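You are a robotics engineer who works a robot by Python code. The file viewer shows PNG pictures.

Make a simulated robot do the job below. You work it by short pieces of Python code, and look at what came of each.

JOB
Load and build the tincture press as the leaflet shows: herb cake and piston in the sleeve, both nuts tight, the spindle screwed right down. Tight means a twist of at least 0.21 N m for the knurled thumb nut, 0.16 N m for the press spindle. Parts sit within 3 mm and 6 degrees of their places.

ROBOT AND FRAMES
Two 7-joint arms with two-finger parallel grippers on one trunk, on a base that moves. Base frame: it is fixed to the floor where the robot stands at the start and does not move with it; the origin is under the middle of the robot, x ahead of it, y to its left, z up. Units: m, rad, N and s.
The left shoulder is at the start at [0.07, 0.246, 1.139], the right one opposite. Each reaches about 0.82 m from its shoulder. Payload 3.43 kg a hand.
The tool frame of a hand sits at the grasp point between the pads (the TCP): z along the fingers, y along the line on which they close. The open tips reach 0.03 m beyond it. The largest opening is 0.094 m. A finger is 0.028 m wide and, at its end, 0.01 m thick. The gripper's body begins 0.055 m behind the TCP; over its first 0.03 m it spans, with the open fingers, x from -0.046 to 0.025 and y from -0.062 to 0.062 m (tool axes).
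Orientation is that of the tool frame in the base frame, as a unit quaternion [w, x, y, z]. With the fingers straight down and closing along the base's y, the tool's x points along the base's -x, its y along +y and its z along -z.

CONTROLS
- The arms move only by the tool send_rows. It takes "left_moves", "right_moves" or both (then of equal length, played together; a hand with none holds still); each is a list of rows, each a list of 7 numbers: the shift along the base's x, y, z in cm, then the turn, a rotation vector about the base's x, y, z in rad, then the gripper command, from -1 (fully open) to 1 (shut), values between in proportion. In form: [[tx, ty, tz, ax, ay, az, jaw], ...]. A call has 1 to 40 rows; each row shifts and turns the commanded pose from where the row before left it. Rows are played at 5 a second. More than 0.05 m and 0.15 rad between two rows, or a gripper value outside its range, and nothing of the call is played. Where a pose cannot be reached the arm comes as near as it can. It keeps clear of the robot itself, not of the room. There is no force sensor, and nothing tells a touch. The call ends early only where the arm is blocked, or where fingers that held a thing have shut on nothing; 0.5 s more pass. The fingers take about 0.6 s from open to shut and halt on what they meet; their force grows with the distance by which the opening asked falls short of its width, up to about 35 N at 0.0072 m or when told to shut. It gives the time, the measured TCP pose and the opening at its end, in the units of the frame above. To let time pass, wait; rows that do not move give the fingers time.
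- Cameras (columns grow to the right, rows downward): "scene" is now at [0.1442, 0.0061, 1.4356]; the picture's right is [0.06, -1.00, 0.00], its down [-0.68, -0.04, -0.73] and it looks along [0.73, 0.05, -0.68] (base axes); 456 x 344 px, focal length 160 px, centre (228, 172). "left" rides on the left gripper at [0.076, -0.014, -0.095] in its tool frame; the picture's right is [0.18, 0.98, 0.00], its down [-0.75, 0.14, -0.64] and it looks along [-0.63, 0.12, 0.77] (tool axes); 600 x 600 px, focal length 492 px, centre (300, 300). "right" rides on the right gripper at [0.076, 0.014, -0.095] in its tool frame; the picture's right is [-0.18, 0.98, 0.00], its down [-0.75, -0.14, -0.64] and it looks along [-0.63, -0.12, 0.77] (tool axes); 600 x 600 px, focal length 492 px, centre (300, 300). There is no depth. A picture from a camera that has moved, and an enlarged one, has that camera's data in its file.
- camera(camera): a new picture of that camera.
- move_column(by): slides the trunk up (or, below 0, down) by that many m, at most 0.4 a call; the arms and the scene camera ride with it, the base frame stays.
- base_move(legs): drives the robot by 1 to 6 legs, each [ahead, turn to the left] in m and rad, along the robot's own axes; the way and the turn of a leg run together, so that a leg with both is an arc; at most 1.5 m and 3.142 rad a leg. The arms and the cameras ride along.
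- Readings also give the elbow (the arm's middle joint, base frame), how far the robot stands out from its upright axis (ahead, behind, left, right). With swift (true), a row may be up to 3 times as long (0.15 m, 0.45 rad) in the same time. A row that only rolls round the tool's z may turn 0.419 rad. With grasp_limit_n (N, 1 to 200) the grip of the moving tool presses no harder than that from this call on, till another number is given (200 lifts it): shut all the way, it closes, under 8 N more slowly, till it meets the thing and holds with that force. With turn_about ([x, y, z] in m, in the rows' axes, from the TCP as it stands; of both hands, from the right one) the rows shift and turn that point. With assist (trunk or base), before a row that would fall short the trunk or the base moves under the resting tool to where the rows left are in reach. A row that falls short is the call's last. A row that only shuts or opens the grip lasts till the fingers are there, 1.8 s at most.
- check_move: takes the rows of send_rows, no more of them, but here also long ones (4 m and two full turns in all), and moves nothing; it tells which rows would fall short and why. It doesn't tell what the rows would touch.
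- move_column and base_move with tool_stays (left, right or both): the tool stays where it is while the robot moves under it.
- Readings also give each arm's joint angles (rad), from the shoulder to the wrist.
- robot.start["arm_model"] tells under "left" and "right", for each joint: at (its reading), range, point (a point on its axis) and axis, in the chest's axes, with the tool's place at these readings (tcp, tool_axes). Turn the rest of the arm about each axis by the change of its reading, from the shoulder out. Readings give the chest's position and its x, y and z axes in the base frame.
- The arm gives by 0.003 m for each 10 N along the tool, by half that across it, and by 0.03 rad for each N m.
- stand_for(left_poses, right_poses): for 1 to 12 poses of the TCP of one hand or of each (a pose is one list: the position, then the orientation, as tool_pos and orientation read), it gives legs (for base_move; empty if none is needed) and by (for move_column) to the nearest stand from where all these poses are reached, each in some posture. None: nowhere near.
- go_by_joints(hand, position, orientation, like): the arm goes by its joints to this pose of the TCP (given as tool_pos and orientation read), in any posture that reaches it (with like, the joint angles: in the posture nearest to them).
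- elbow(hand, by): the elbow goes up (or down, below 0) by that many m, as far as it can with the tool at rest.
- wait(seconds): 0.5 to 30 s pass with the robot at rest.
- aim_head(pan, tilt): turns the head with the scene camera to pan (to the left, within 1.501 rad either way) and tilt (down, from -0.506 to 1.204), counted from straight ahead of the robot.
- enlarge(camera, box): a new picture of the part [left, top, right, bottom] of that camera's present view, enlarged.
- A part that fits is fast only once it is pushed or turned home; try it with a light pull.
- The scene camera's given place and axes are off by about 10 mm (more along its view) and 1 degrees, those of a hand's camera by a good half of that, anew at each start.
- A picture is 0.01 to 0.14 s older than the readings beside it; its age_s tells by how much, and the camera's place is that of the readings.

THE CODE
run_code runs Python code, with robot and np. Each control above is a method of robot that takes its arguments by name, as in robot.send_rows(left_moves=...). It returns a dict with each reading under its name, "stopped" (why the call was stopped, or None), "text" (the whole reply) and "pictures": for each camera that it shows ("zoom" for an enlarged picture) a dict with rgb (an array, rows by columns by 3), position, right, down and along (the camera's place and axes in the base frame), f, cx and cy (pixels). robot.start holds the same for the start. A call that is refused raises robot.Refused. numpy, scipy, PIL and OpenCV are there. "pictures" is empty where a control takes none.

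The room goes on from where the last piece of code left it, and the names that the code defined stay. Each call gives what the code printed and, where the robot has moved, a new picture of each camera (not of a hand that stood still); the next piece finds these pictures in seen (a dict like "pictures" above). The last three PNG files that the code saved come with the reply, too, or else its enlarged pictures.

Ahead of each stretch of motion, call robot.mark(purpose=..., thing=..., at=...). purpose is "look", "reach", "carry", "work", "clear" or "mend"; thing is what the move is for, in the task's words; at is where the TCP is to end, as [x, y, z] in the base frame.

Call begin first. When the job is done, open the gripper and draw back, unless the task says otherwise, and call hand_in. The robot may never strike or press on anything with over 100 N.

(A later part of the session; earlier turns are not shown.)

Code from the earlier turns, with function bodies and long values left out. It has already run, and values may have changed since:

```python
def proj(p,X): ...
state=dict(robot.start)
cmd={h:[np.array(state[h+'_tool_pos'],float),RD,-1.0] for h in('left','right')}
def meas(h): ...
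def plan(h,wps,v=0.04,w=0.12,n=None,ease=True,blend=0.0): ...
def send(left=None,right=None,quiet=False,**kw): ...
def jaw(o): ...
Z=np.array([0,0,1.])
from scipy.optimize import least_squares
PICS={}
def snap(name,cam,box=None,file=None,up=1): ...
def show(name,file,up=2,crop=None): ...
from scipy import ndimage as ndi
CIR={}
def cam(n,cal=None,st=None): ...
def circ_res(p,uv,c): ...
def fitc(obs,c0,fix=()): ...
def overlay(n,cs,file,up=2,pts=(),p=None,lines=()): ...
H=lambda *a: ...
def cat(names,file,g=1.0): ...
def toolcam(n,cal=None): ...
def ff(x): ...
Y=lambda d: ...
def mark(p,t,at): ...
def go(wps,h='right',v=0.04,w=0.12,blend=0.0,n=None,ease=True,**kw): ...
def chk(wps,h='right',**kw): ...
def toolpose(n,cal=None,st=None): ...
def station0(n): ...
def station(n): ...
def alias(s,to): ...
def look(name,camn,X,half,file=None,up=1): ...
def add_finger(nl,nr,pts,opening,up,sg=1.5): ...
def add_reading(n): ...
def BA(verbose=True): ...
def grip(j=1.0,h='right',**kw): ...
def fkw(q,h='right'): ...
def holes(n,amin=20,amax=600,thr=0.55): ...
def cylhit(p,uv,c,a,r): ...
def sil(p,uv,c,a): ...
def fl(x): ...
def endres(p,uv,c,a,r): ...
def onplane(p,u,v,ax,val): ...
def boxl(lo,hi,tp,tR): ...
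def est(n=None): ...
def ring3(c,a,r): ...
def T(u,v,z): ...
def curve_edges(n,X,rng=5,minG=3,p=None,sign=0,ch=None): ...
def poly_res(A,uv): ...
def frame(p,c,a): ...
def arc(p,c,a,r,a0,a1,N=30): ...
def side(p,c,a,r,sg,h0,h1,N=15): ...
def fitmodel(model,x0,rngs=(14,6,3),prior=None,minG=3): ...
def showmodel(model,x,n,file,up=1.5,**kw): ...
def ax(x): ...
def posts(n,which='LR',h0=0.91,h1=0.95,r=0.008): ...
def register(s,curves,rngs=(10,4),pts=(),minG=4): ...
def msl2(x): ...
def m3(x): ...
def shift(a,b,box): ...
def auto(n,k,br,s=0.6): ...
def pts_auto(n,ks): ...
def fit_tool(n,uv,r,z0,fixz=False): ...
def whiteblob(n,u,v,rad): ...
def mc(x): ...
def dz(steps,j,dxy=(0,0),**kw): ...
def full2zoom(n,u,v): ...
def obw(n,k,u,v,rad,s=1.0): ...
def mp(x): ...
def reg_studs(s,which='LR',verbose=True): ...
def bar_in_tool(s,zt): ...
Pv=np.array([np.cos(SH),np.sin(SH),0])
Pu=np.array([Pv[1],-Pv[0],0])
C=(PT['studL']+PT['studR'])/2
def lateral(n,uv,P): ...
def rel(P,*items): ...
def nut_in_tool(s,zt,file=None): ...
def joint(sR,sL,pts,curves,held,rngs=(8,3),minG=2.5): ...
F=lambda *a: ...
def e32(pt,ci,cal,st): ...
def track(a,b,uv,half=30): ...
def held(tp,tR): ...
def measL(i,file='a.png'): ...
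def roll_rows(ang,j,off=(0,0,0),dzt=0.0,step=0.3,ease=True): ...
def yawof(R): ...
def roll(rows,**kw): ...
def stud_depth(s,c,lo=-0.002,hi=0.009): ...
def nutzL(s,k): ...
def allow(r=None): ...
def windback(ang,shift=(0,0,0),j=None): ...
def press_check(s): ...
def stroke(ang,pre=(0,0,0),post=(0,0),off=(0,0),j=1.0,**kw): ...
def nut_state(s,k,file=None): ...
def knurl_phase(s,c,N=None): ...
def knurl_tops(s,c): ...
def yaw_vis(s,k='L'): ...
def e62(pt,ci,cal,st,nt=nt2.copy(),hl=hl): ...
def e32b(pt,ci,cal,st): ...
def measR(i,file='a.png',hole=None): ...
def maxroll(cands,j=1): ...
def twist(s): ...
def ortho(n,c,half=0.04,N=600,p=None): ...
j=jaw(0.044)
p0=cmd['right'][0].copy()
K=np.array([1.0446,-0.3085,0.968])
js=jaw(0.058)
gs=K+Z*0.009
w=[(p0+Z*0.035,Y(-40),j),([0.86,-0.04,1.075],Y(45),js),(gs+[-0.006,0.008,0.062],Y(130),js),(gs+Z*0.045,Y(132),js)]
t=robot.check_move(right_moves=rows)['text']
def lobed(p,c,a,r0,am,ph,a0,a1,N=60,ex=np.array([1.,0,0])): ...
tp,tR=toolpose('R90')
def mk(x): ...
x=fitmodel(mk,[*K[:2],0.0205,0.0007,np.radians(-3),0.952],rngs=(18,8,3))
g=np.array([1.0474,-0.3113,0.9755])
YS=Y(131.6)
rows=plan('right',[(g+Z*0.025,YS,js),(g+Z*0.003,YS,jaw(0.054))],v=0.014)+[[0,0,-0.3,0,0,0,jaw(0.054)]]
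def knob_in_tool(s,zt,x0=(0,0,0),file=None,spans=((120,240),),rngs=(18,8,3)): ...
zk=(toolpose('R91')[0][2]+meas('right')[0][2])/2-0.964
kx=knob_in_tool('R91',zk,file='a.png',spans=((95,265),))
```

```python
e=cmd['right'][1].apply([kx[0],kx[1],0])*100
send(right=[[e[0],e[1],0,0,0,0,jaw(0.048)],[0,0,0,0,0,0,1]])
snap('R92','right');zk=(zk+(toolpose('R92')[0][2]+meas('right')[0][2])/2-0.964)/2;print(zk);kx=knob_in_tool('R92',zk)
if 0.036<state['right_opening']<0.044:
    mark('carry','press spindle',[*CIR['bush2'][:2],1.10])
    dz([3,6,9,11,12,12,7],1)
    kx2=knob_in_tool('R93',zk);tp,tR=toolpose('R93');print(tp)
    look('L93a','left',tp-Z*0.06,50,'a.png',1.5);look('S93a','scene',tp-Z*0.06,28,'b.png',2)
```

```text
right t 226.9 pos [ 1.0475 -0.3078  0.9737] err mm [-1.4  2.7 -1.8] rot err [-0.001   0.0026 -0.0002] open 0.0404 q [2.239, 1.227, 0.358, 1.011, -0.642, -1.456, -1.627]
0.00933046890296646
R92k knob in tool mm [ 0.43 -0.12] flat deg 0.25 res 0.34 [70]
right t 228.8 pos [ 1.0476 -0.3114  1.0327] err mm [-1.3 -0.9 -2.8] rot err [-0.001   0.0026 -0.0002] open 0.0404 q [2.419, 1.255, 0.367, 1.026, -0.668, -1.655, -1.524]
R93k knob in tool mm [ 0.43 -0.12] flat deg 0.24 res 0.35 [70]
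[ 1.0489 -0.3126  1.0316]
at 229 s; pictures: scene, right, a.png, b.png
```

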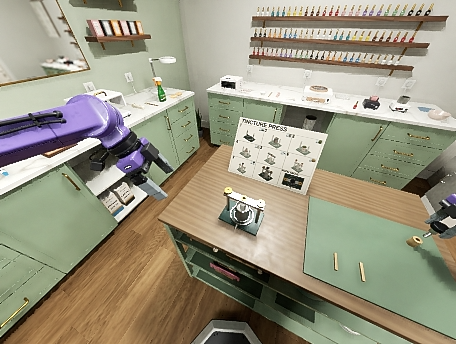

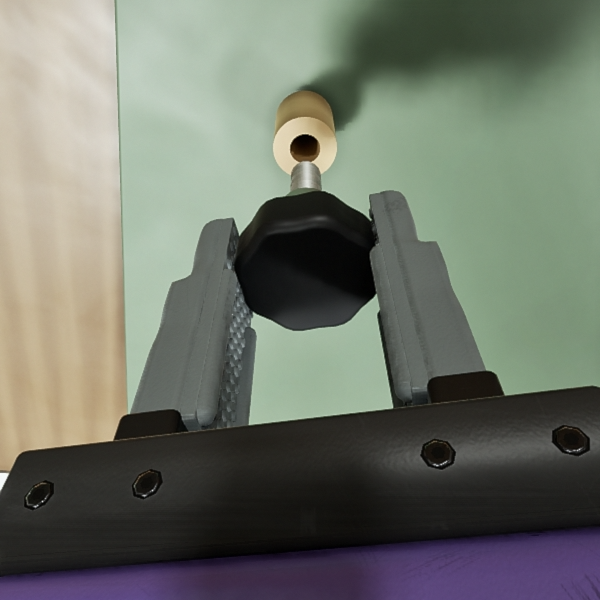

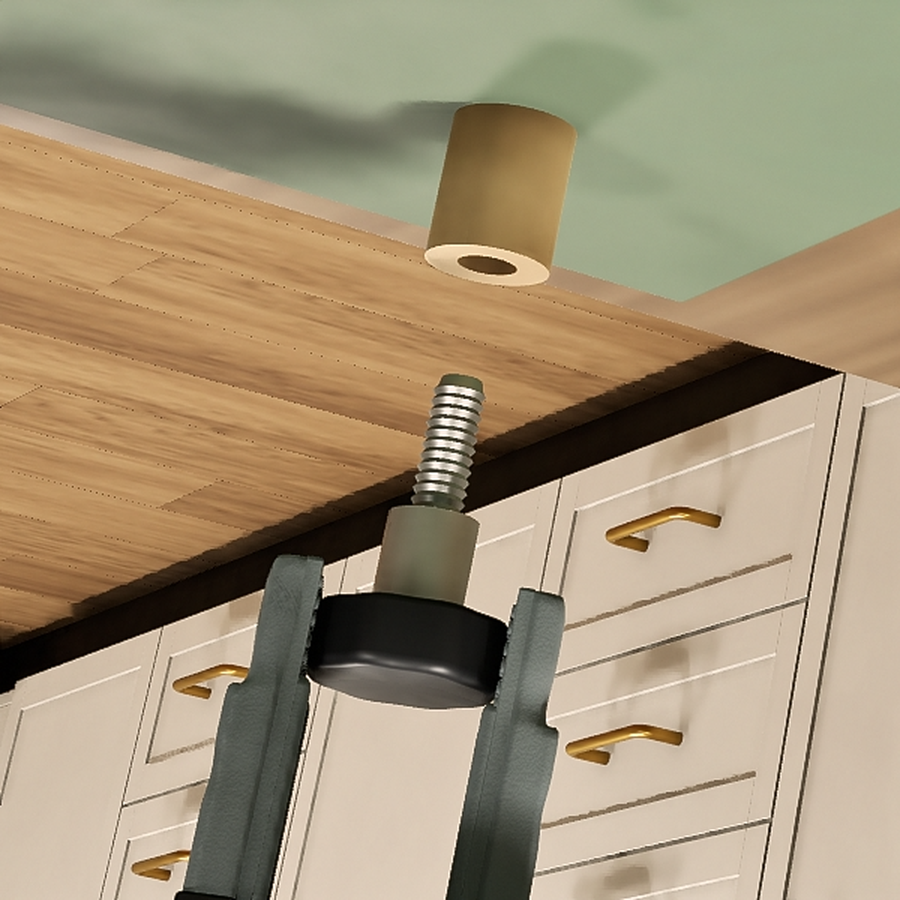

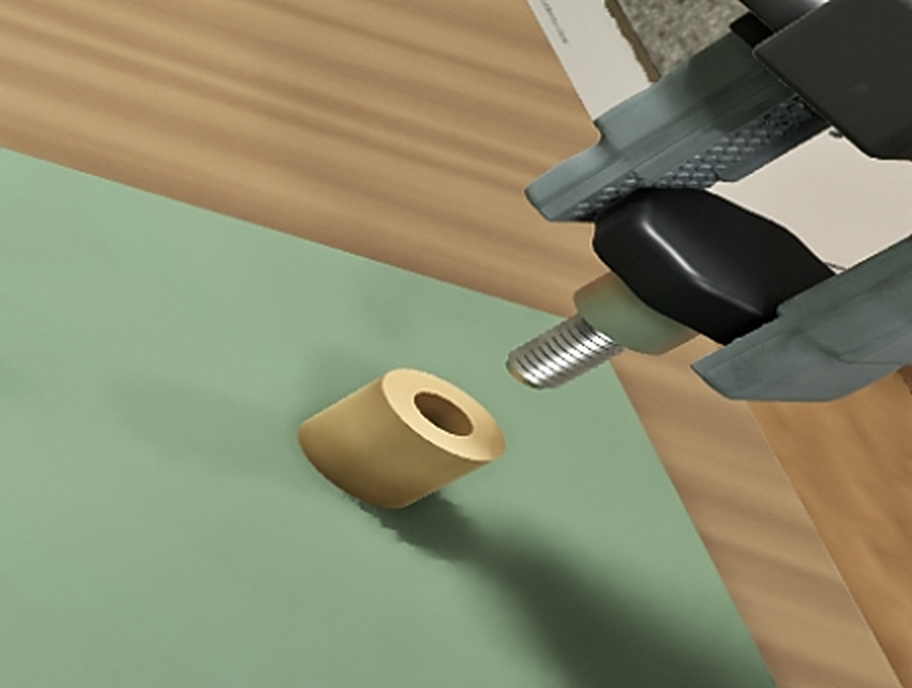

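```python
tz=lateral('L93a',np.array([463,379])/1.5,tp)[2];cz=lateral('L93a',np.array([434,517])/1.5,tp)[2];hz=lateral('L93a',np.array([488,265])/1.5,tp)[2];print('tip',tp[2]-tz,'collar',tp[2]-cz,'holder top',hz)
ZT=0.0765;yaw=303;B=CIR['bush2'][:3].copy()
tn=B-Y(yaw).apply([kx2[0],kx2[1],ZT])+[0.0003,-0.0020,0];p0=cmd['right'][0].copy()
w=[([0.90,-0.09,1.105],Y(205),1),(tn-Pv*0.09+Pu*0.015+Z*0.036,Y(yaw-25),1),(tn+Z*0.03,Y(yaw),1),(tn+Z*0.014,Y(yaw),1)]
rows=plan('right',w,v=0.028,w=0.135,blend=0.01)+[[0,0,-0.5,0,0,0,1],[0,0,-0.25,0,0,0,1]]
t=robot.check_move(right_moves=rows)['text'];print(len(rows),t)
if t.startswith('every') and abs(tp[2]-tz-ZT)<0.003:
    roll(rows)
    kx3=knob_in_tool('R94',zk);print(toolpose('R94')[0],cmd['right'][0])
    look('R94a','right',B+Z*0.003,50,'a.png',1.5);look('L94a','left',B+Z*0.022,52,'b.png',1.5);look('S94a','scene',B+Z*0.01,28,'c.png',2)
```

```text
tip 0.07697105725715092 collar 0.045022476968257896 holder top 0.9275587044544056
28 every row is in reach
right t 234.9 pos [0.6967 0.2361 1.1043] err mm [ 0.4  0.3 -1.1] rot err [-0.0062  0.0011  0.0005] open 0.0404 q [1.892, 0.319, 1.368, 1.431, -0.668, -1.848, -2.943]
['right_elbow: [0.733, -0.096, 1.3046]', "right joints allow a turn about the tool's z of: [4.887, -0.698]"] yaw -57.0
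R94k knob in tool mm [ 0.37 -0.12] flat deg 0.26 res 0.36 [70]
[0.6954 0.238  1.1059] [0.6963 0.2358 1.1054]
at 235 s; pictures: scene, right, a.png, b.png, c.png
```

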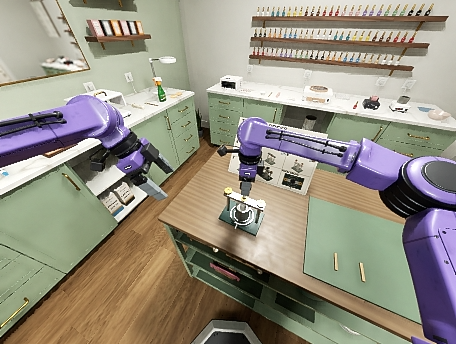

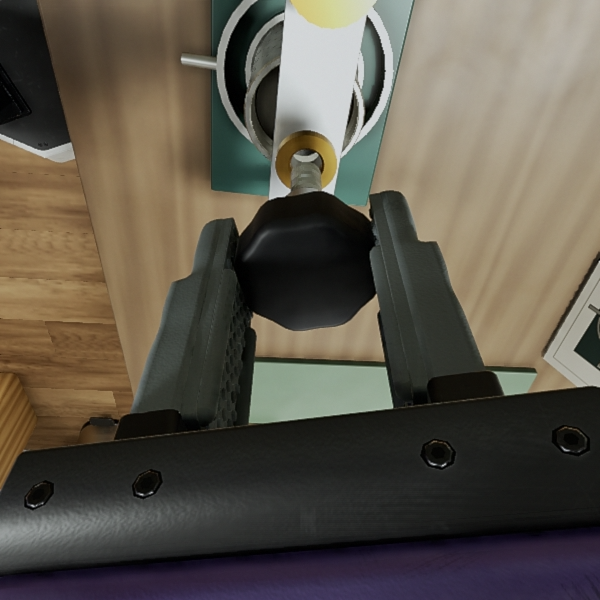

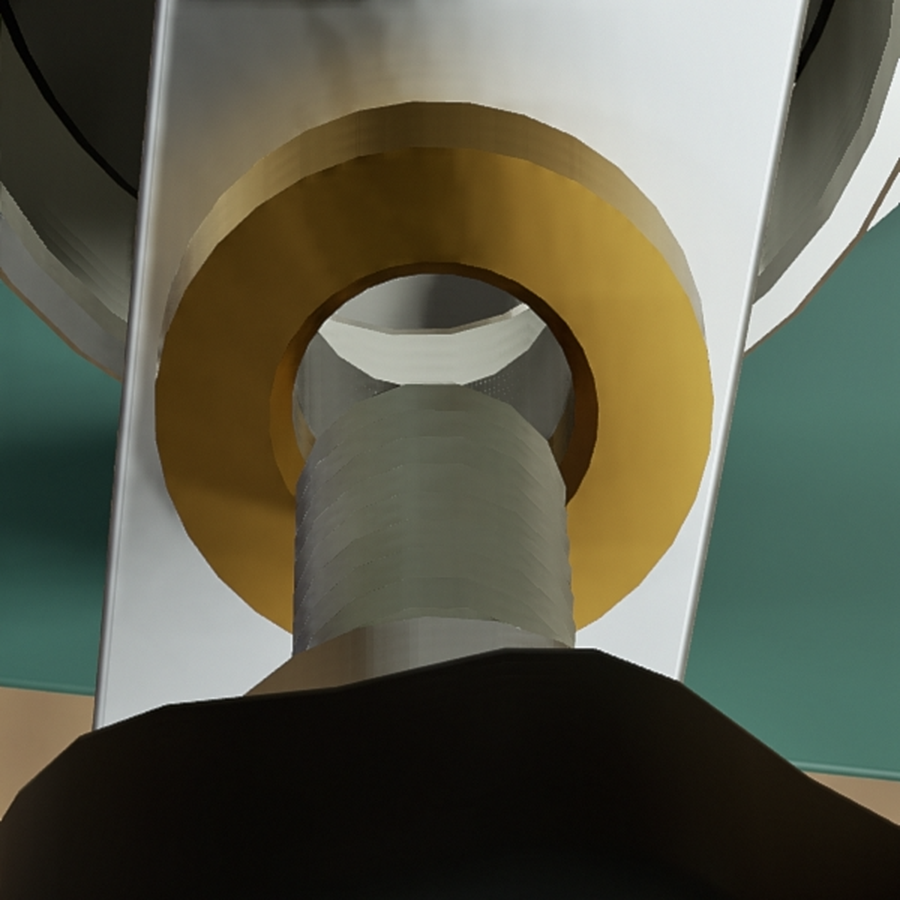

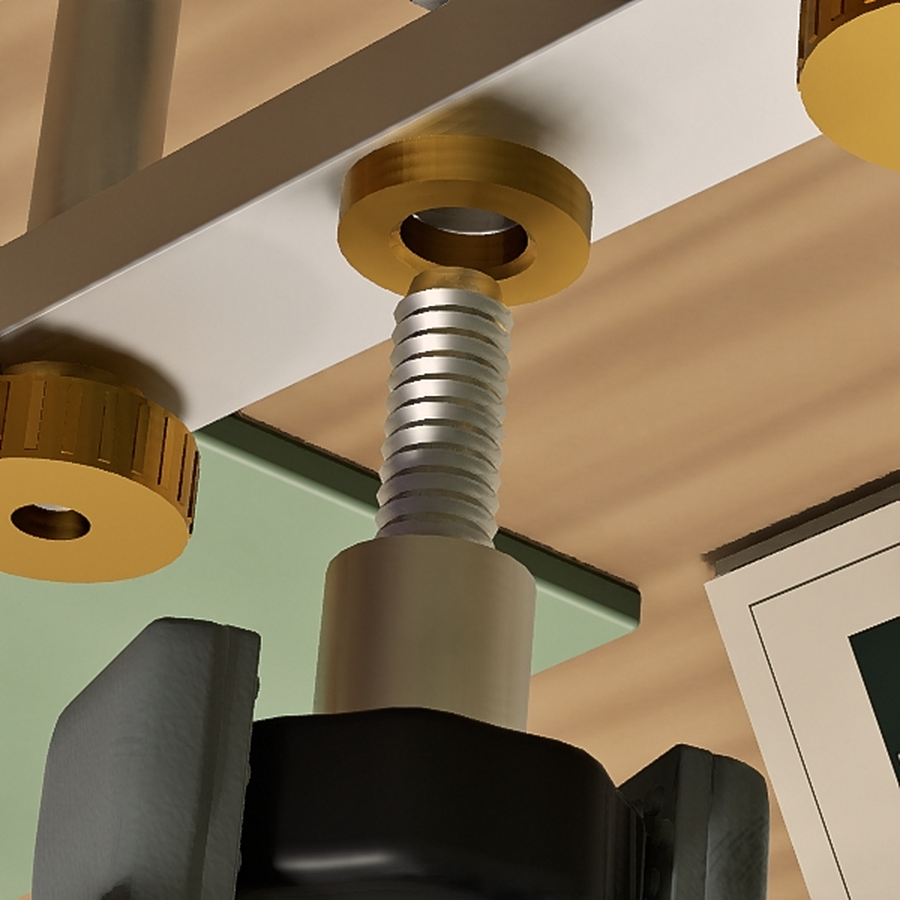

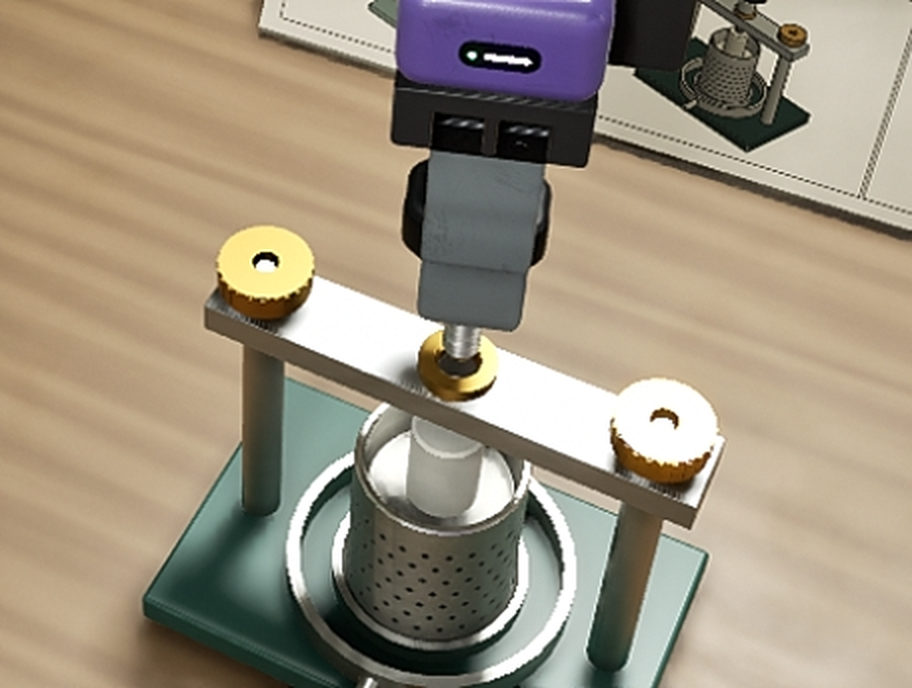

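```python
cR,e=fitc([('R94a',F((156,400),(714,410),(435,147),(222,581),(641,585),(250,205),(620,205)))],CIR['bush2'],fix=(2,3));print(cR,e)
cL,e=fitc([('L94a',F((337,235),(591,250),(450,180),(390,289),(540,299)))],CIR['bush2'],fix=(2,3));print(cL,e)
cS,e=fitc([('S94a',H((418,361),(497,366),(457,394),(430,340),(487,343)))],CIR['bush2'],fix=(2,3));print(cS,e)
o=rel(B,('R94a',F(431.5,510),proj(cam('R94a'),cR[:3])),('L94a',F(454,317),proj(cam('L94a'),cL[:3])),('S94a',H(462,338),proj(cam('S94a'),cS[:3])));print(o*1000)
print('collar',lateral('L94a',F(431,578),B),'knob side',lateral('L94a',F(421.5,718),B),'tip',lateral('L94a',F(456.5,286),B))
tp,tR=toolpose('R94');print('by tool',(tp+tR@[kx3[0],kx3[1],0.077]-cR[:3])*1000,tR[:,2])
show('S94a','a.png',9,(195,150,265,210))
```

```text
[0.6952 0.2382 1.0224 0.0125] 1.82
[0.6939 0.2383 1.0224 0.0125] 0.33
[0.6946 0.2369 1.0224 0.0125] 0.73
   R94a lat -0.22 ref -0.47 [0.9156 0.4021] z 1.0308
   L94a lat -0.31 ref -0.88 [0.5689 0.8224] z 1.0297
   S94a lat -0.27 ref -0.38 [-0.5414  0.8408] z 1.0327
[-0.0695 -0.3513]
collar (np.float64(-0.0010934543905326466), array([0.5686, 0.8226]), np.float64(1.0581740645328555)) knob side (np.float64(-0.0007799386125234956), array([0.5679, 0.8231]), np.float64(1.0727311067766072)) tip (np.float64(-0.0012239846376102116), array([0.5689, 0.8224]), np.float64(1.0262354741392032))
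by tool [-0.1454 -0.4081  6.4317] [-0.0002 -0.0065 -0.9999]
at 235 s; pictures: a.png
```

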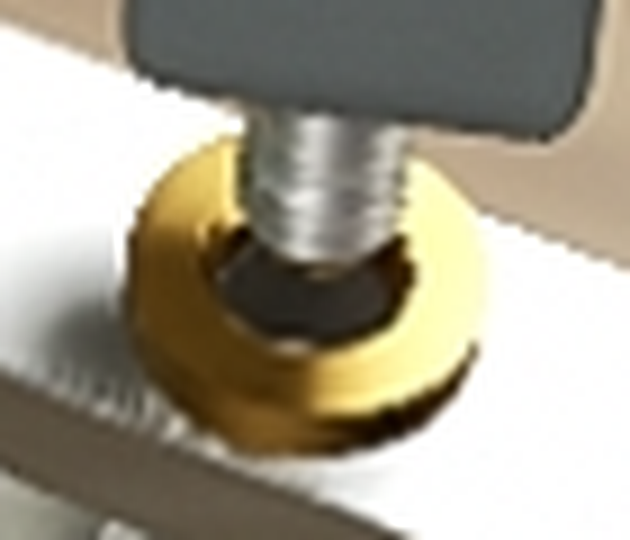

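```python
def collar_gap(s,guess,file=None):
    """gap between the spindle's collar and the bush, from the left camera"""
    n=s+'a'
    if n not in PICS:look(n,'left',B+Z*0.015,50)
    p=cam(n);cb=CIR['bush2'].copy();cb[2]=1.0168
    for rg in(14,4):
        uv=curve_edges(n,arc(p,cb[:3],Z,cb[3],-85,85,40),rg,3);uv=np.vstack([uv]+[curve_edges(n,side(p,cb[:3],Z,cb[3],sg,0.001,0.005,6),rg,3) for sg in(1,-1)]);cb,e=fitc([(n,uv)],cb,fix=(2,3))
    im=ndi.gaussian_filter(np.asarray(PICS[n]['rgb']).astype(float),(0.8,0.8,0));gs=np.arange(max(-0.001,guess-0.004),guess+0.004,0.00005);sc=[]
    def samp(z):
        A=proj(p,arc(p,np.r_[cb[:2],1.0224+z],Z,0.0100,-70,70,50));return np.stack([ndi.map_coordinates(im[...,k],[A[:,1]-.5,A[:,0]-.5],order=1) for k in range(3)],1)
    for g in gs:sc.append(np.percentile(np.linalg.norm(samp(g+0.0002)-samp(g-0.0002),axis=1),35))
    g=gs[int(np.argmax(sc))]
    if file:overlay(n,[],file,1.5,lines=[arc(p,cb[:3],Z,cb[3],-90,90),arc(p,np.r_[cb[:2],1.0224+g],Z,0.01,-90,90)])
    return g,round(max(sc),1),e
g0=collar_gap('L94',0.036);print(g0);z0=cmd['right'][0][2]
send(right=[[0.01,0,-0.2,0.005,0,0,1]]+[[0,0,-s/10,0,0,0,1] for s in(2,1.5,1.5,1.5,1.5)])
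idx=95
for i in range(8):
    exp=g0[0]-(z0-cmd['right'][0][2]);g=collar_gap('L%d'%idx,exp+0.002,'a.png');lag=g[0]-exp;print('gap',g,'lag mm',round(lag*1000,2));idx+=1
    if lag>0.0013 or state['stopped'] or g[0]<0.004:break
    dz([-2,-2],1)
kx3=knob_in_tool('R%d'%idx,zk);idx+=1
```

```text
(np.float64(0.036300000000000124), np.float64(44.3), 0.31)
right t 236.5 pos [0.6956 0.2378 1.0943] err mm [-0.8  2.  -1.1] rot err [-0.0032 -0.001   0.0005] open 0.0404 q [1.876, 0.325, 1.363, 1.443, -0.7, -1.819, -2.95]
gap (np.float64(0.026049999999999945), np.float64(36.5), 0.27) lag mm -0.25
right t 237.2 pos [0.6971 0.2369 1.0935] err mm [0.7 1.1 2.1] rot err [-0.005  -0.      0.0005] open 0.0402 q [1.873, 0.323, 1.361, 1.44, -0.703, -1.815, -2.955]
gap (np.float64(0.024600000000000014), np.float64(36.1), 0.29) lag mm 2.3
R97k knob in tool mm [ 0.37 -0.13] flat deg 0.32 res 0.42 [69]
at 237 s; pictures: scene, right, a.png
```

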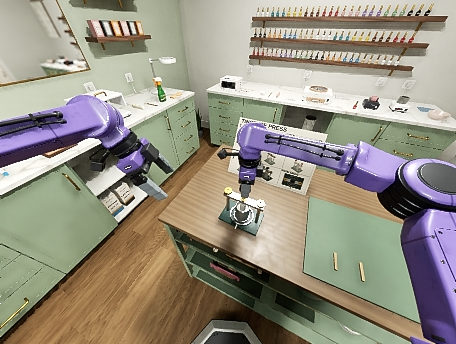

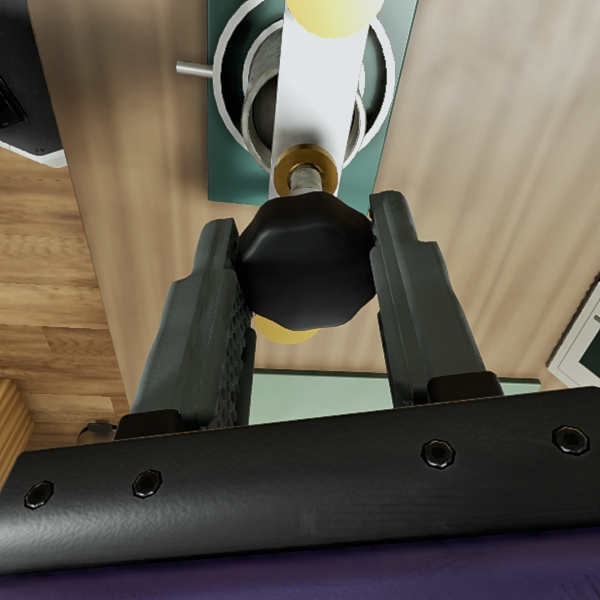

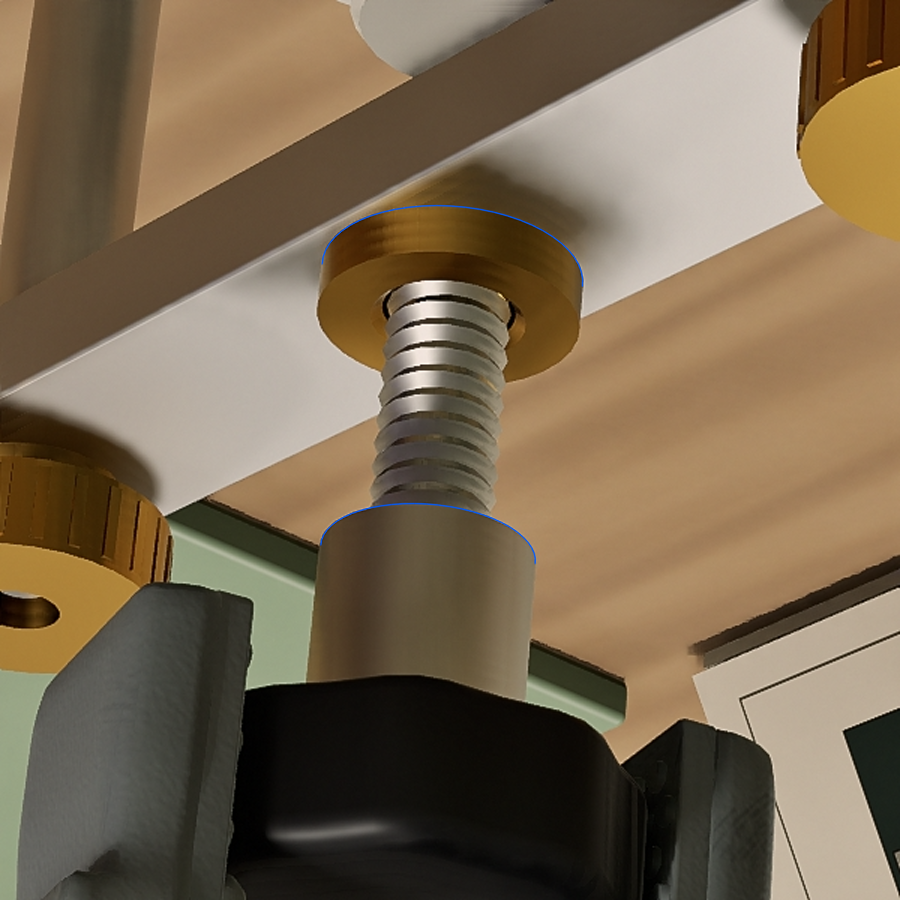

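```python
mark('work','press spindle',B+Z*0.0455)
offk=(0.0003,-0.0001);gprev=g[0]
roll(roll_rows(np.pi,1,offk,dzt=-0.0018,step=0.28))
g=collar_gap('L%d'%idx,gprev-0.002,'a.png');print(g,'lead',(gprev-g[0])*2000);kx3=knob_in_tool('R%d'%idx,zk);idx+=1
```

```text
right t 240.4 pos [0.6952 0.2386 1.0911] err mm [-0.8  2.4  1.5] rot err [ 0.0068 -0.001   0.0005] open 0.0402 q [2.342, 0.035, 0.7, 1.44, -0.194, -1.316, -0.307]
['right_elbow: [0.6514, -0.0721, 1.4033]', "right joints allow a turn about the tool's z of: [1.745, -3.84]"] yaw 123.0
(np.float64(0.02185000000000011), np.float64(30.9), 0.35) lead 5.499999999999811
R98k knob in tool mm [ 0.37 -0.13] flat deg 0.49 res 0.39 [70]
at 240 s; pictures: scene, right, a.png
```

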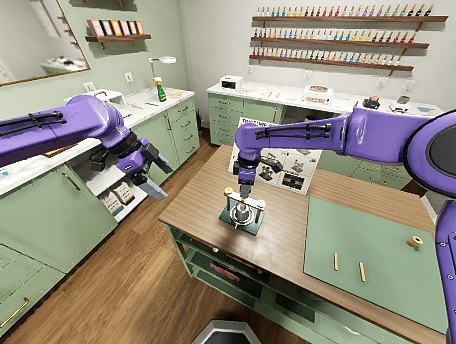

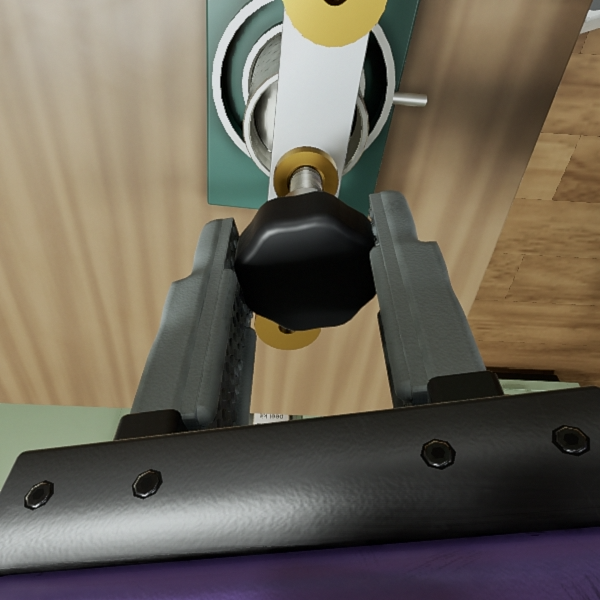

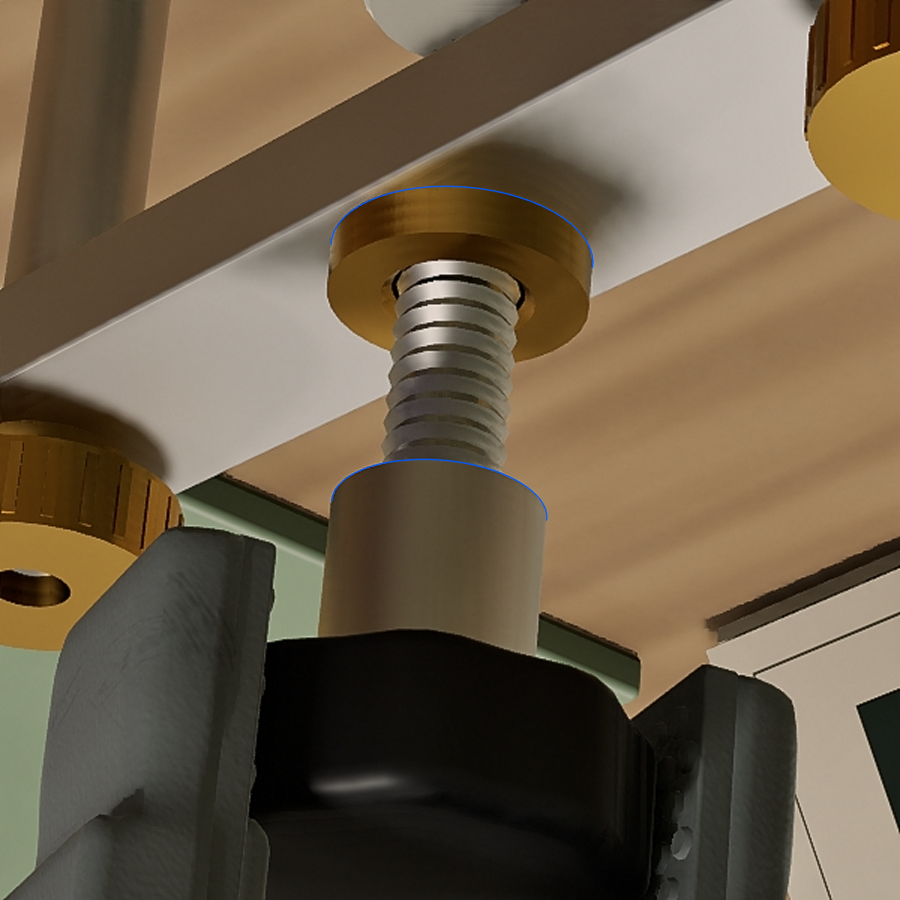

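```python
LEAD=0.006;gprev=g[0]
for a in(np.pi,0.75*np.pi,0.5*np.pi):
    rows=roll_rows(a,1,offk,dzt=-LEAD*a/(2*np.pi)+0.0005,step=0.33);t=robot.check_move(right_moves=rows)['text'];print(a,t)
    if t.startswith('every'):break
roll(rows);turned=np.pi+a
g=collar_gap('L%d'%idx,gprev-LEAD*a/(2*np.pi),'a.png');print(g,'lead',(gprev-g[0])*2000*np.pi/a);kx3=knob_in_tool('R%d'%idx,zk);print('twist',twist('R%d'%idx));idx+=1
```

```text
3.141592653589793 every row is in reach
right t 243.2 pos [0.6955 0.2374 1.0877] err mm [-0.9  1.6  0.6] rot err [-0.0023  0.0008 -0.0023] open 0.0402 q [2.508, -0.234, 0.391, 1.45, 0.267, -1.199, 2.498]
['right_elbow: [0.5777, -0.0385, 1.4248]', "right joints allow a turn about the tool's z of: [0.175, -6.283]"] yaw -57.0
(np.float64(0.019450000000000082), np.float64(39.1), 0.29) lead 4.800000000000054
R99k knob in tool mm [ 0.35 -0.14] flat deg 0.53 res 0.43 [69]
twist -0.0012724138562578702
at 243 s; pictures: scene, right, a.png
```

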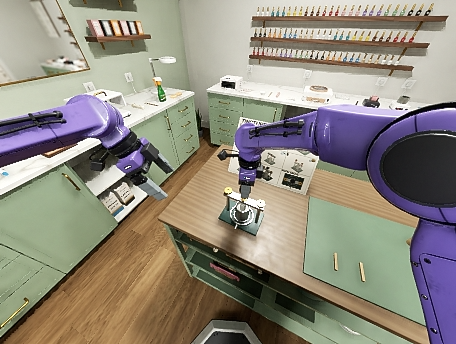

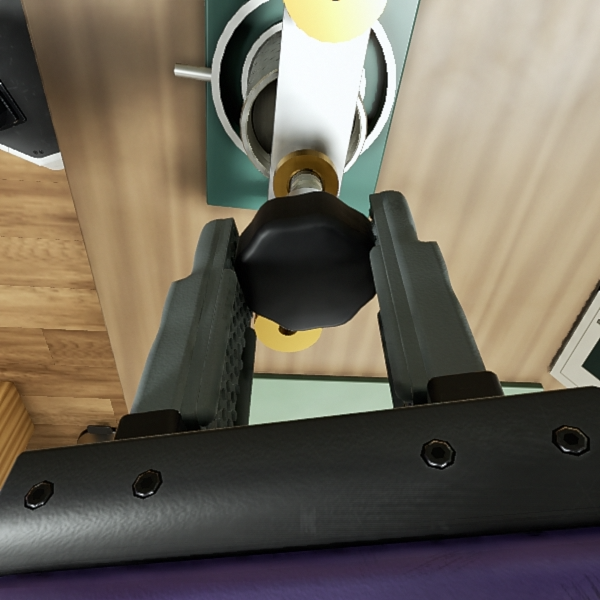

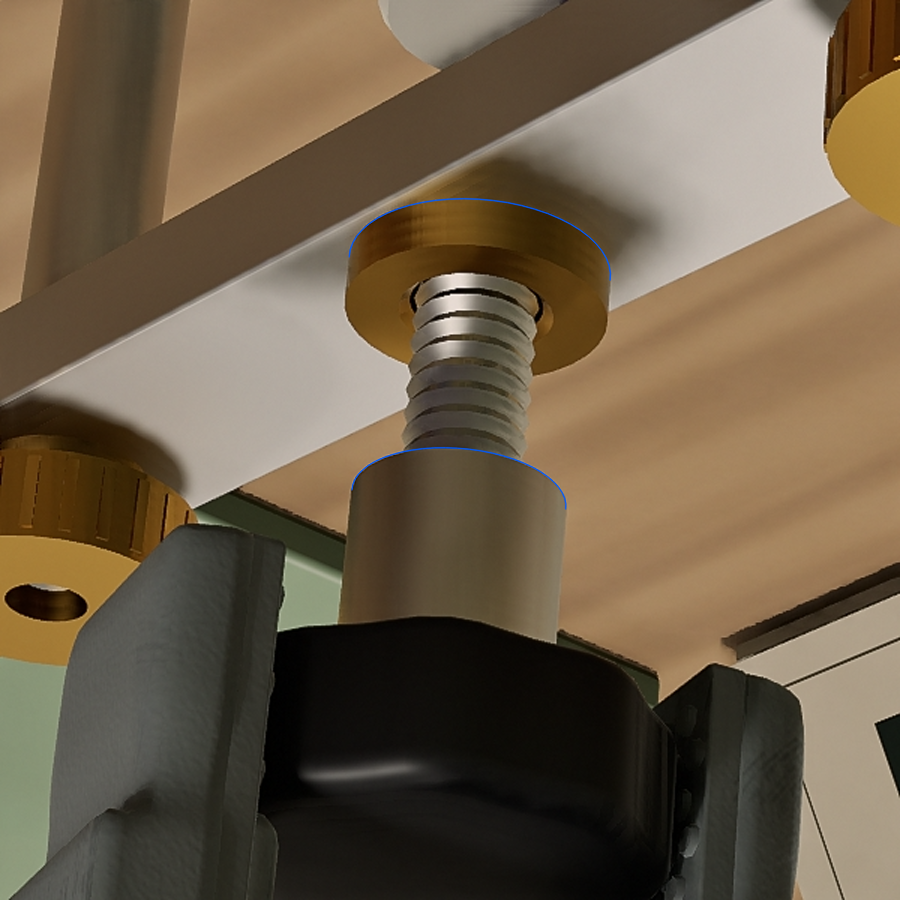

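```python
LEAD=0.005;jk=jaw(0.053)
def knob_now(s,gap):
    snap(s,'right');zt=(toolpose(s)[0][2]+meas('right')[0][2])/2-(1.0224+gap+0.0364);x=knob_in_tool(s,zt);print('  knob depth in tool',round(zt*1000,1));return x,zt
def regrip(gap,wb=2*np.pi,up=0.0,lim=12):
    global idx
    windback(wb,(0,0,up),j=jk)
    x,zt=knob_now('R%d'%idx,gap);idx+=1
    if np.abs(x[:2]).max()>0.0035 or abs(x[2])>0.1 or state['stopped']:return None
    e=cmd['right'][1].apply([0,x[1],0]);return x,e
def kstroke(a,x,e,lim):
    first=[[e[0]*100,e[1]*100,0,0,0,0,jaw(0.046)],[0,0,0,0,0,0,1]];rows=roll_rows(a,1,(x[0],0),dzt=-LEAD*a/(2*np.pi),step=0.36)
    for r_ in rows[:2]:r_[0]-=e[0]*50;r_[1]-=e[1]*50
    roll([[float(v) for v in r_] for r_ in first+rows],grasp_limit_n=lim)
for i in range(3):
    gprev=g[0];rr_=regrip(gprev,up=0.0015 if i==0 else 0)
    if rr_ is None:break
    kstroke(2*np.pi,*rr_,12);turned+=2*np.pi
    g=collar_gap('L%d'%idx,gprev-LEAD,'a.png');x,zt=knob_now('R%d'%idx,g[0]);print('>> gap',g,'twist',round(twist('R%d'%idx),4));idx+=1
    if abs(gprev-g[0]-LEAD)>0.0005 or abs(x[2])>0.05 or state['stopped']:break
press_check('L%d'%(idx-1))
```

```text
right t 247.6 pos [0.6969 0.2362 1.0885] err mm [ 0.5  0.4 -0.1] rot err [-0.0042 -0.0027  0.0049] open 0.0532 q [1.635, 0.346, 1.656, 1.456, -0.824, -2.075, -2.784]
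['right_elbow: [0.7429, -0.0948, 1.2403]', "right joints allow a turn about the tool's z of: [6.283, -0.698]"] yaw -57.0
R100k knob in tool mm [ 1.01 -0.01] flat deg 0.53 res 0.3 [70]
  knob depth in tool 10.3
right t 253.1 pos [0.697  0.2361 1.0823] err mm [ 0.6  0.3 -1.3] rot err [ 0.0012 -0.0011 -0.0067] open 0.0409 q [2.503, -0.237, 0.384, 1.457, 0.267, -1.178, 2.489]
['right_elbow: [0.5775, -0.0389, 1.4295]', "right joints allow a turn about the tool's z of: [0.175, -6.283]"] yaw -57.0
R101k knob in tool mm [ 1.17 -0.15] flat deg 0.83 res 0.5 [70]
  knob depth in tool 9.5
>> gap (np.float64(0.014500000000000056), np.float64(37.5), 0.23) twist -0.0056
right t 257.7 pos [0.6947 0.2376 1.0821] err mm [-1.7  1.8 -1.5] rot err [ 0.0003 -0.0029  0.0032] open 0.0529 q [1.625, 0.34, 1.658, 1.45, -0.836, -2.068, -2.787]
['right_elbow: [0.7434, -0.0946, 1.2348]', "right joints allow a turn about the tool's z of: [6.283, -0.698]"] yaw -57.0
R102k knob in tool mm [-0.39 -0.21] flat deg 1.6 res 0.44 [70]
  knob depth in tool 9.0
right t 263.2 pos [0.6945 0.239  1.0764] err mm [-1.9  3.2 -2.2] rot err [-0.0032 -0.0009 -0.004 ] open 0.0408 q [2.491, -0.232, 0.394, 1.457, 0.246, -1.171, 2.501]
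['right_elbow: [0.5795, -0.0375, 1.4223]', "right joints allow a turn about the tool's z of: [0.175, -6.283]"] yaw -57.0
R103k knob in tool mm [-1.27 -0.12] flat deg 1.27 res 0.46 [69]
  knob depth in tool 9.1
>> gap (np.float64(0.009400000000000033), np.float64(32.8), 0.34) twist -0.0041
right t 267.9 pos [0.6949 0.2354 1.0767] err mm [-1.5 -0.4 -1.9] rot err [-0.0032 -0.001   0.0022] open 0.0529 q [1.625, 0.346, 1.639, 1.459, -0.848, -2.042, -2.8]
['right_elbow: [0.7475, -0.0948, 1.2336]', "right joints allow a turn about the tool's z of: [6.283, -0.698]"] yaw -57.0
R104k knob in tool mm [0.58 0.2 ] flat deg 1.45 res 0.5 [70]
  knob depth in tool 8.8
right t 273.3 pos [0.6967 0.2372 1.0711] err mm [ 0.3  1.4 -2.5] rot err [ 0.003  -0.0021  0.0004] open 0.0408 q [2.478, -0.225, 0.398, 1.468, 0.222, -1.145, 2.496]
['right_elbow: [0.5855, -0.0376, 1.423]', "right joints allow a turn about the tool's z of: [0.175, -6.283]"] yaw -57.0
R105k knob in tool mm [ 0.2  -0.13] flat deg 1.39 res 0.59 [69]
  knob depth in tool 8.7
>> gap (np.float64(0.004350000000000035), np.float64(23.2), 0.37) twist -0.0006
leaflet [-0.21  0.5 ] plate [-0.61  0.81] bench edge [ 0.45 -0.24]
at 273 s; pictures: scene, right, a.png
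```

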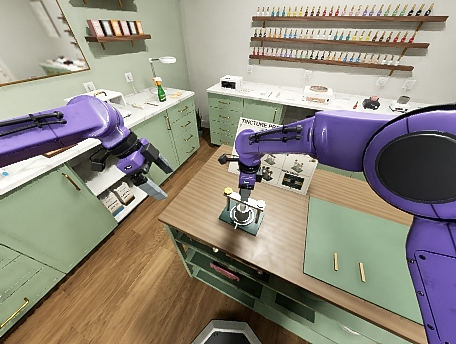

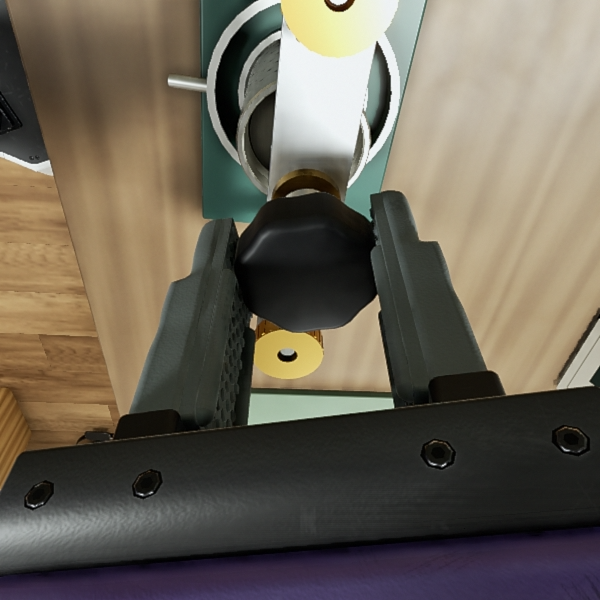

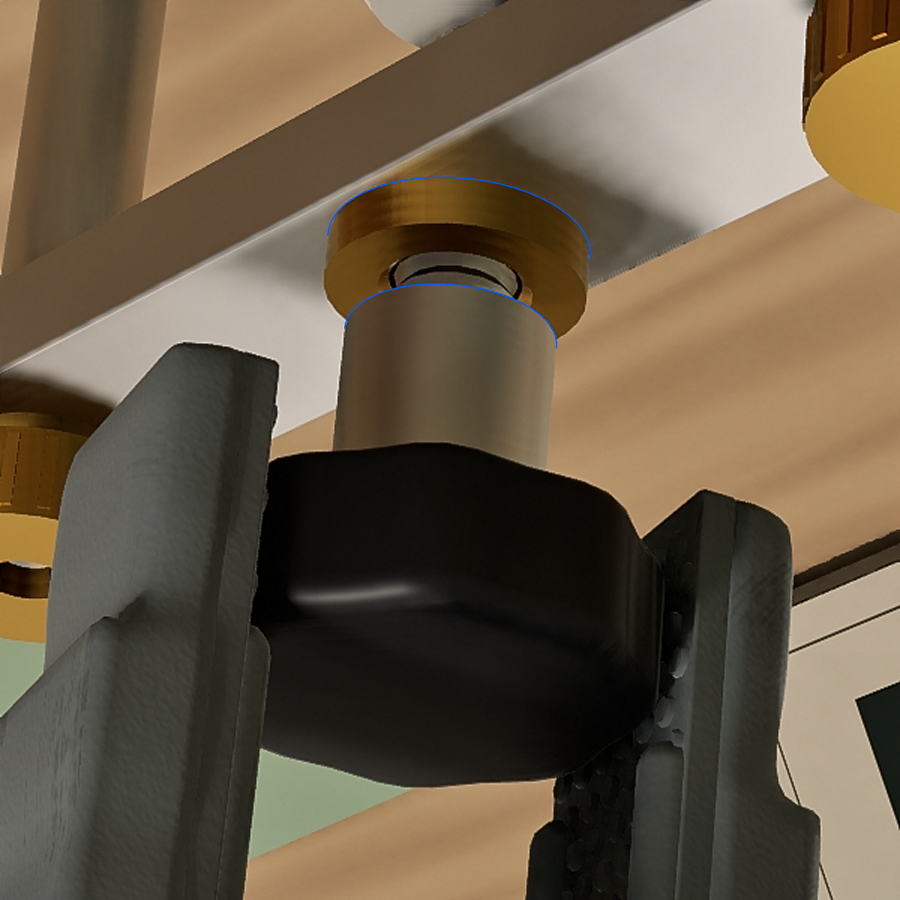

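```python
print(cmd['right'][0], cmd['right'][1].as_quat(), cmd['right'][2], g, idx)
```

```text
[0.6964 0.2358 1.0736] [ 0.4772  0.8788  0.0022 -0.0012] 1.0 (np.float64(0.004350000000000035), np.float64(23.2), 0.37) 106
at 273 s; pictures: none, as the robot has not moved
```

```python
rr_=regrip(g[0]);print(rr_)
print(meas('right')[0],cmd['right'][0])
g=collar_gap('L%d'%idx,g[0],'a.png');print(g);idx+=1
```

```text
right t 278.0 pos [0.6957 0.2364 1.073 ] err mm [-0.7  0.6 -0.6] rot err [-0.0024 -0.0037  0.0004] open 0.0529 q [1.62, 0.346, 1.637, 1.463, -0.857, -2.035, -2.801]
['right_elbow: [0.7449, -0.0929, 1.2315]', "right joints allow a turn about the tool's z of: [6.283, -0.698]"] yaw -57.0
R106k knob in tool mm [-1.11  0.57] flat deg 1.2 res 0.21 [70]
  knob depth in tool 10.4
(array([-0.0011,  0.0006,  0.021 ]), array([0.0005, 0.0003, 0.    ]))
[0.6957 0.2364 1.073 ] [0.6964 0.2358 1.0736]
(np.float64(0.004350000000000037), np.float64(23.1), 0.27)
at 278 s; pictures: scene, right, a.png
```

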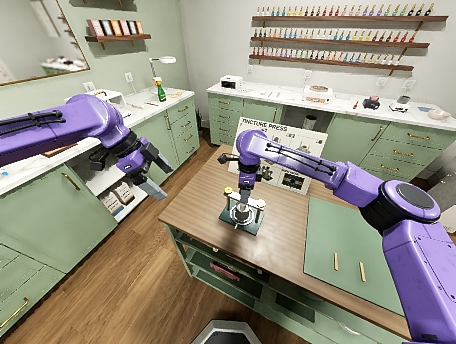

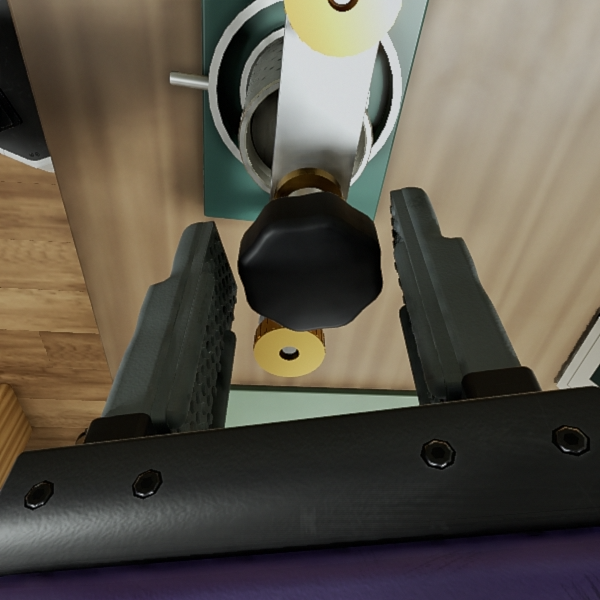

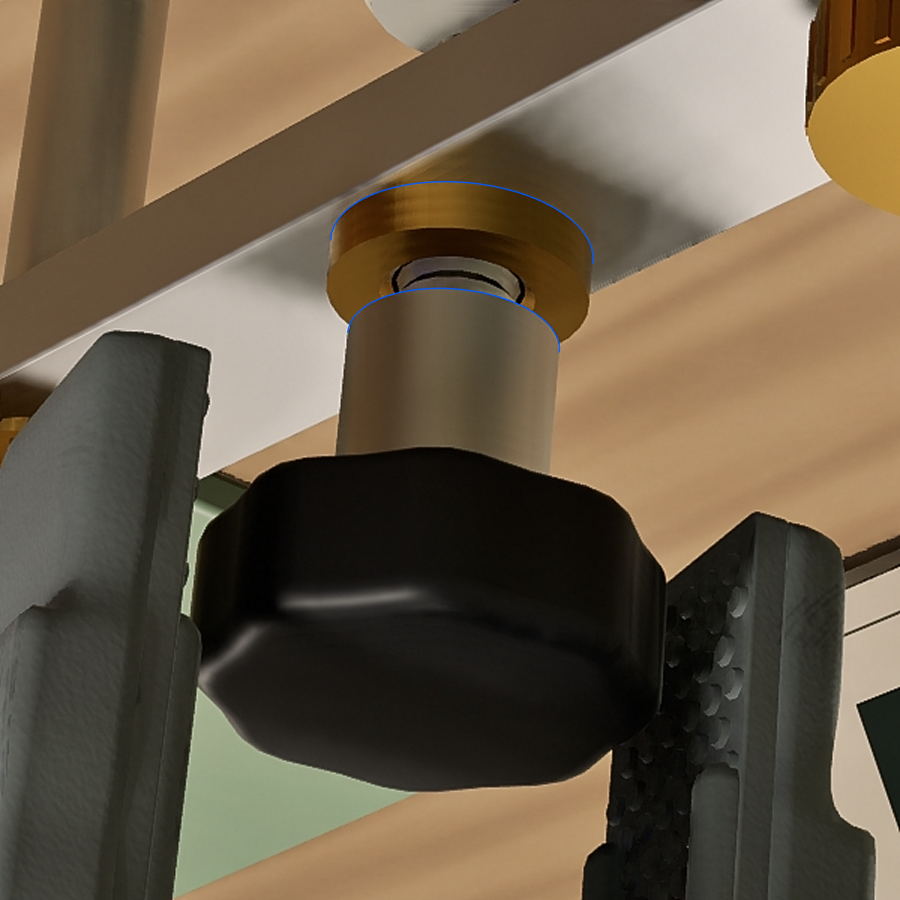

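```python
x,e=rr_
def status(gg):
    global idx
    g_=collar_gap('L%d'%idx,gg,'a.png')
    x_,zt=knob_now('R%d'%idx,g_[0]);tw=twist('R%d'%idx);idx+=1
    print('gap',g_,'twist',round(tw,4));return g_,x_,tw
kstroke(0.8,x,e,12)
g,x2,tw=status(g[0]-0.0006)
```

```text
right t 280.5 pos [0.6958 0.2363 1.0701] err mm [-1.5  0.4 -2.9] rot err [-0.0051  0.0023  0.0058] open 0.0408 q [1.721, 0.349, 1.499, 1.464, -0.817, -1.904, -2.079]
['right_elbow: [0.7422, -0.0984, 1.2583]', "right joints allow a turn about the tool's z of: [5.76, -1.396]"] yaw -102.8
R108k knob in tool mm [ 1.24 -0.09] flat deg 1.62 res 0.47 [69]
  knob depth in tool 8.3
gap (np.float64(0.0038500000000000366), np.float64(18.7), 0.26) twist 0.0042
at 281 s; pictures: scene, right, a.png
```

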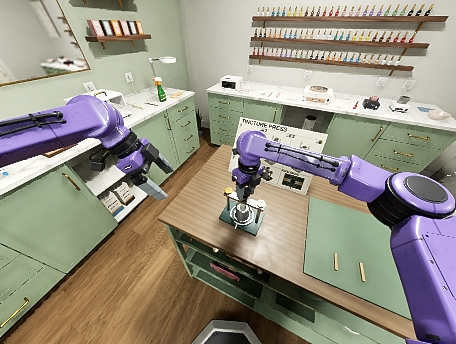

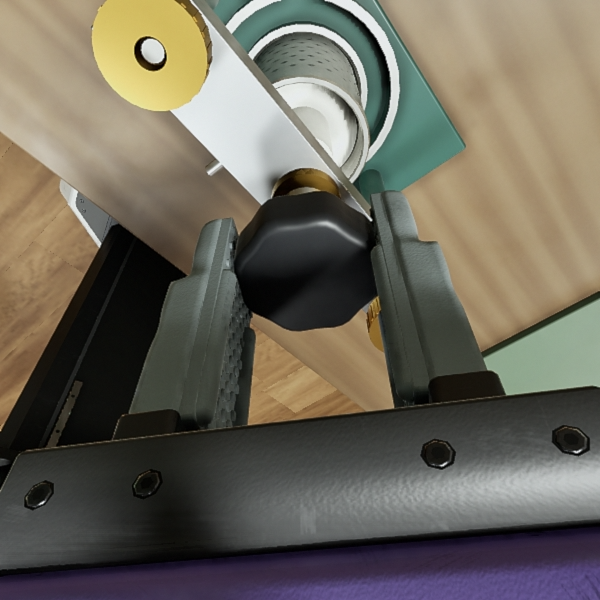

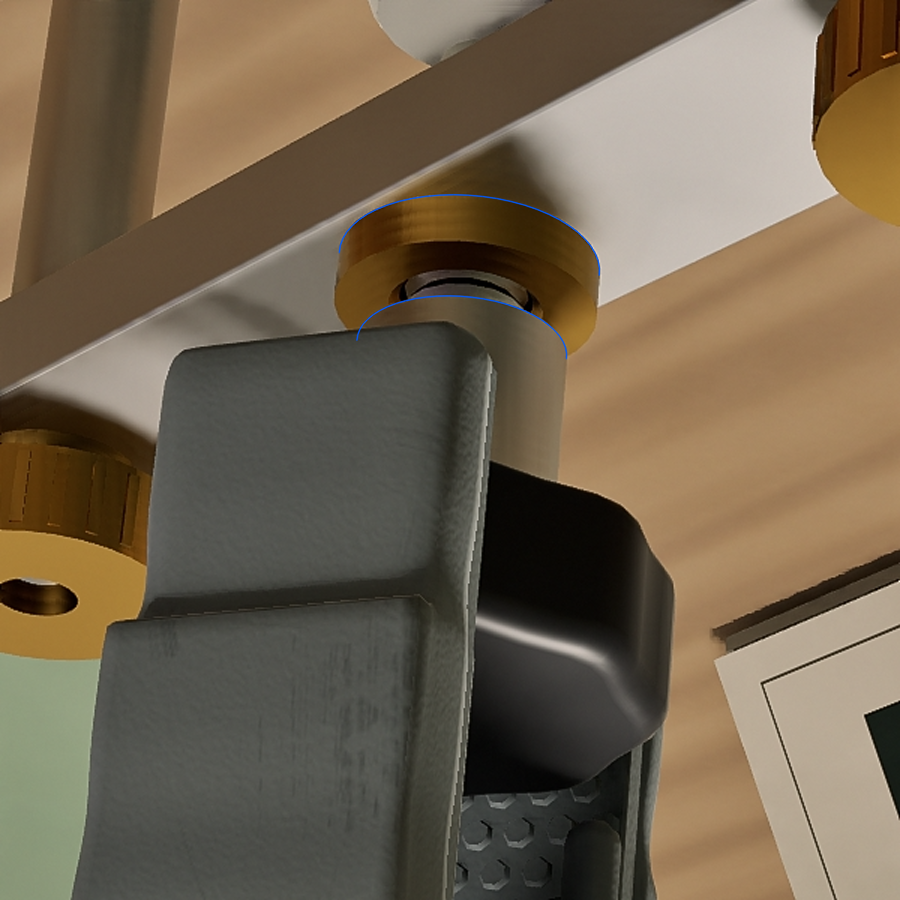

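```python
def turn(a,step=0.3,**kw):
    return roll(roll_rows(a,1,(0,0),dzt=-LEAD*a/(2*np.pi),step=step),**kw)
turn(0.7)
g,x2,tw=status(g[0]-0.0006)
```

```text
right t 281.9 pos [0.6945 0.2371 1.0708] err mm [-2.8  1.2 -1.6] rot err [-0.0035  0.0081  0.005 ] open 0.0408 q [1.831, 0.328, 1.356, 1.454, -0.752, -1.778, -1.463]
['right_elbow: [0.7384, -0.0938, 1.2876]', "right joints allow a turn about the tool's z of: [5.061, -2.094]"] yaw -142.9
R109k knob in tool mm [ 0.31 -0.1 ] flat deg 1.73 res 0.26 [69]
  knob depth in tool 9.1
gap (np.float64(0.0031000000000000385), np.float64(29.1), 0.26) twist 0.0029
at 282 s; pictures: scene, right, a.png
```

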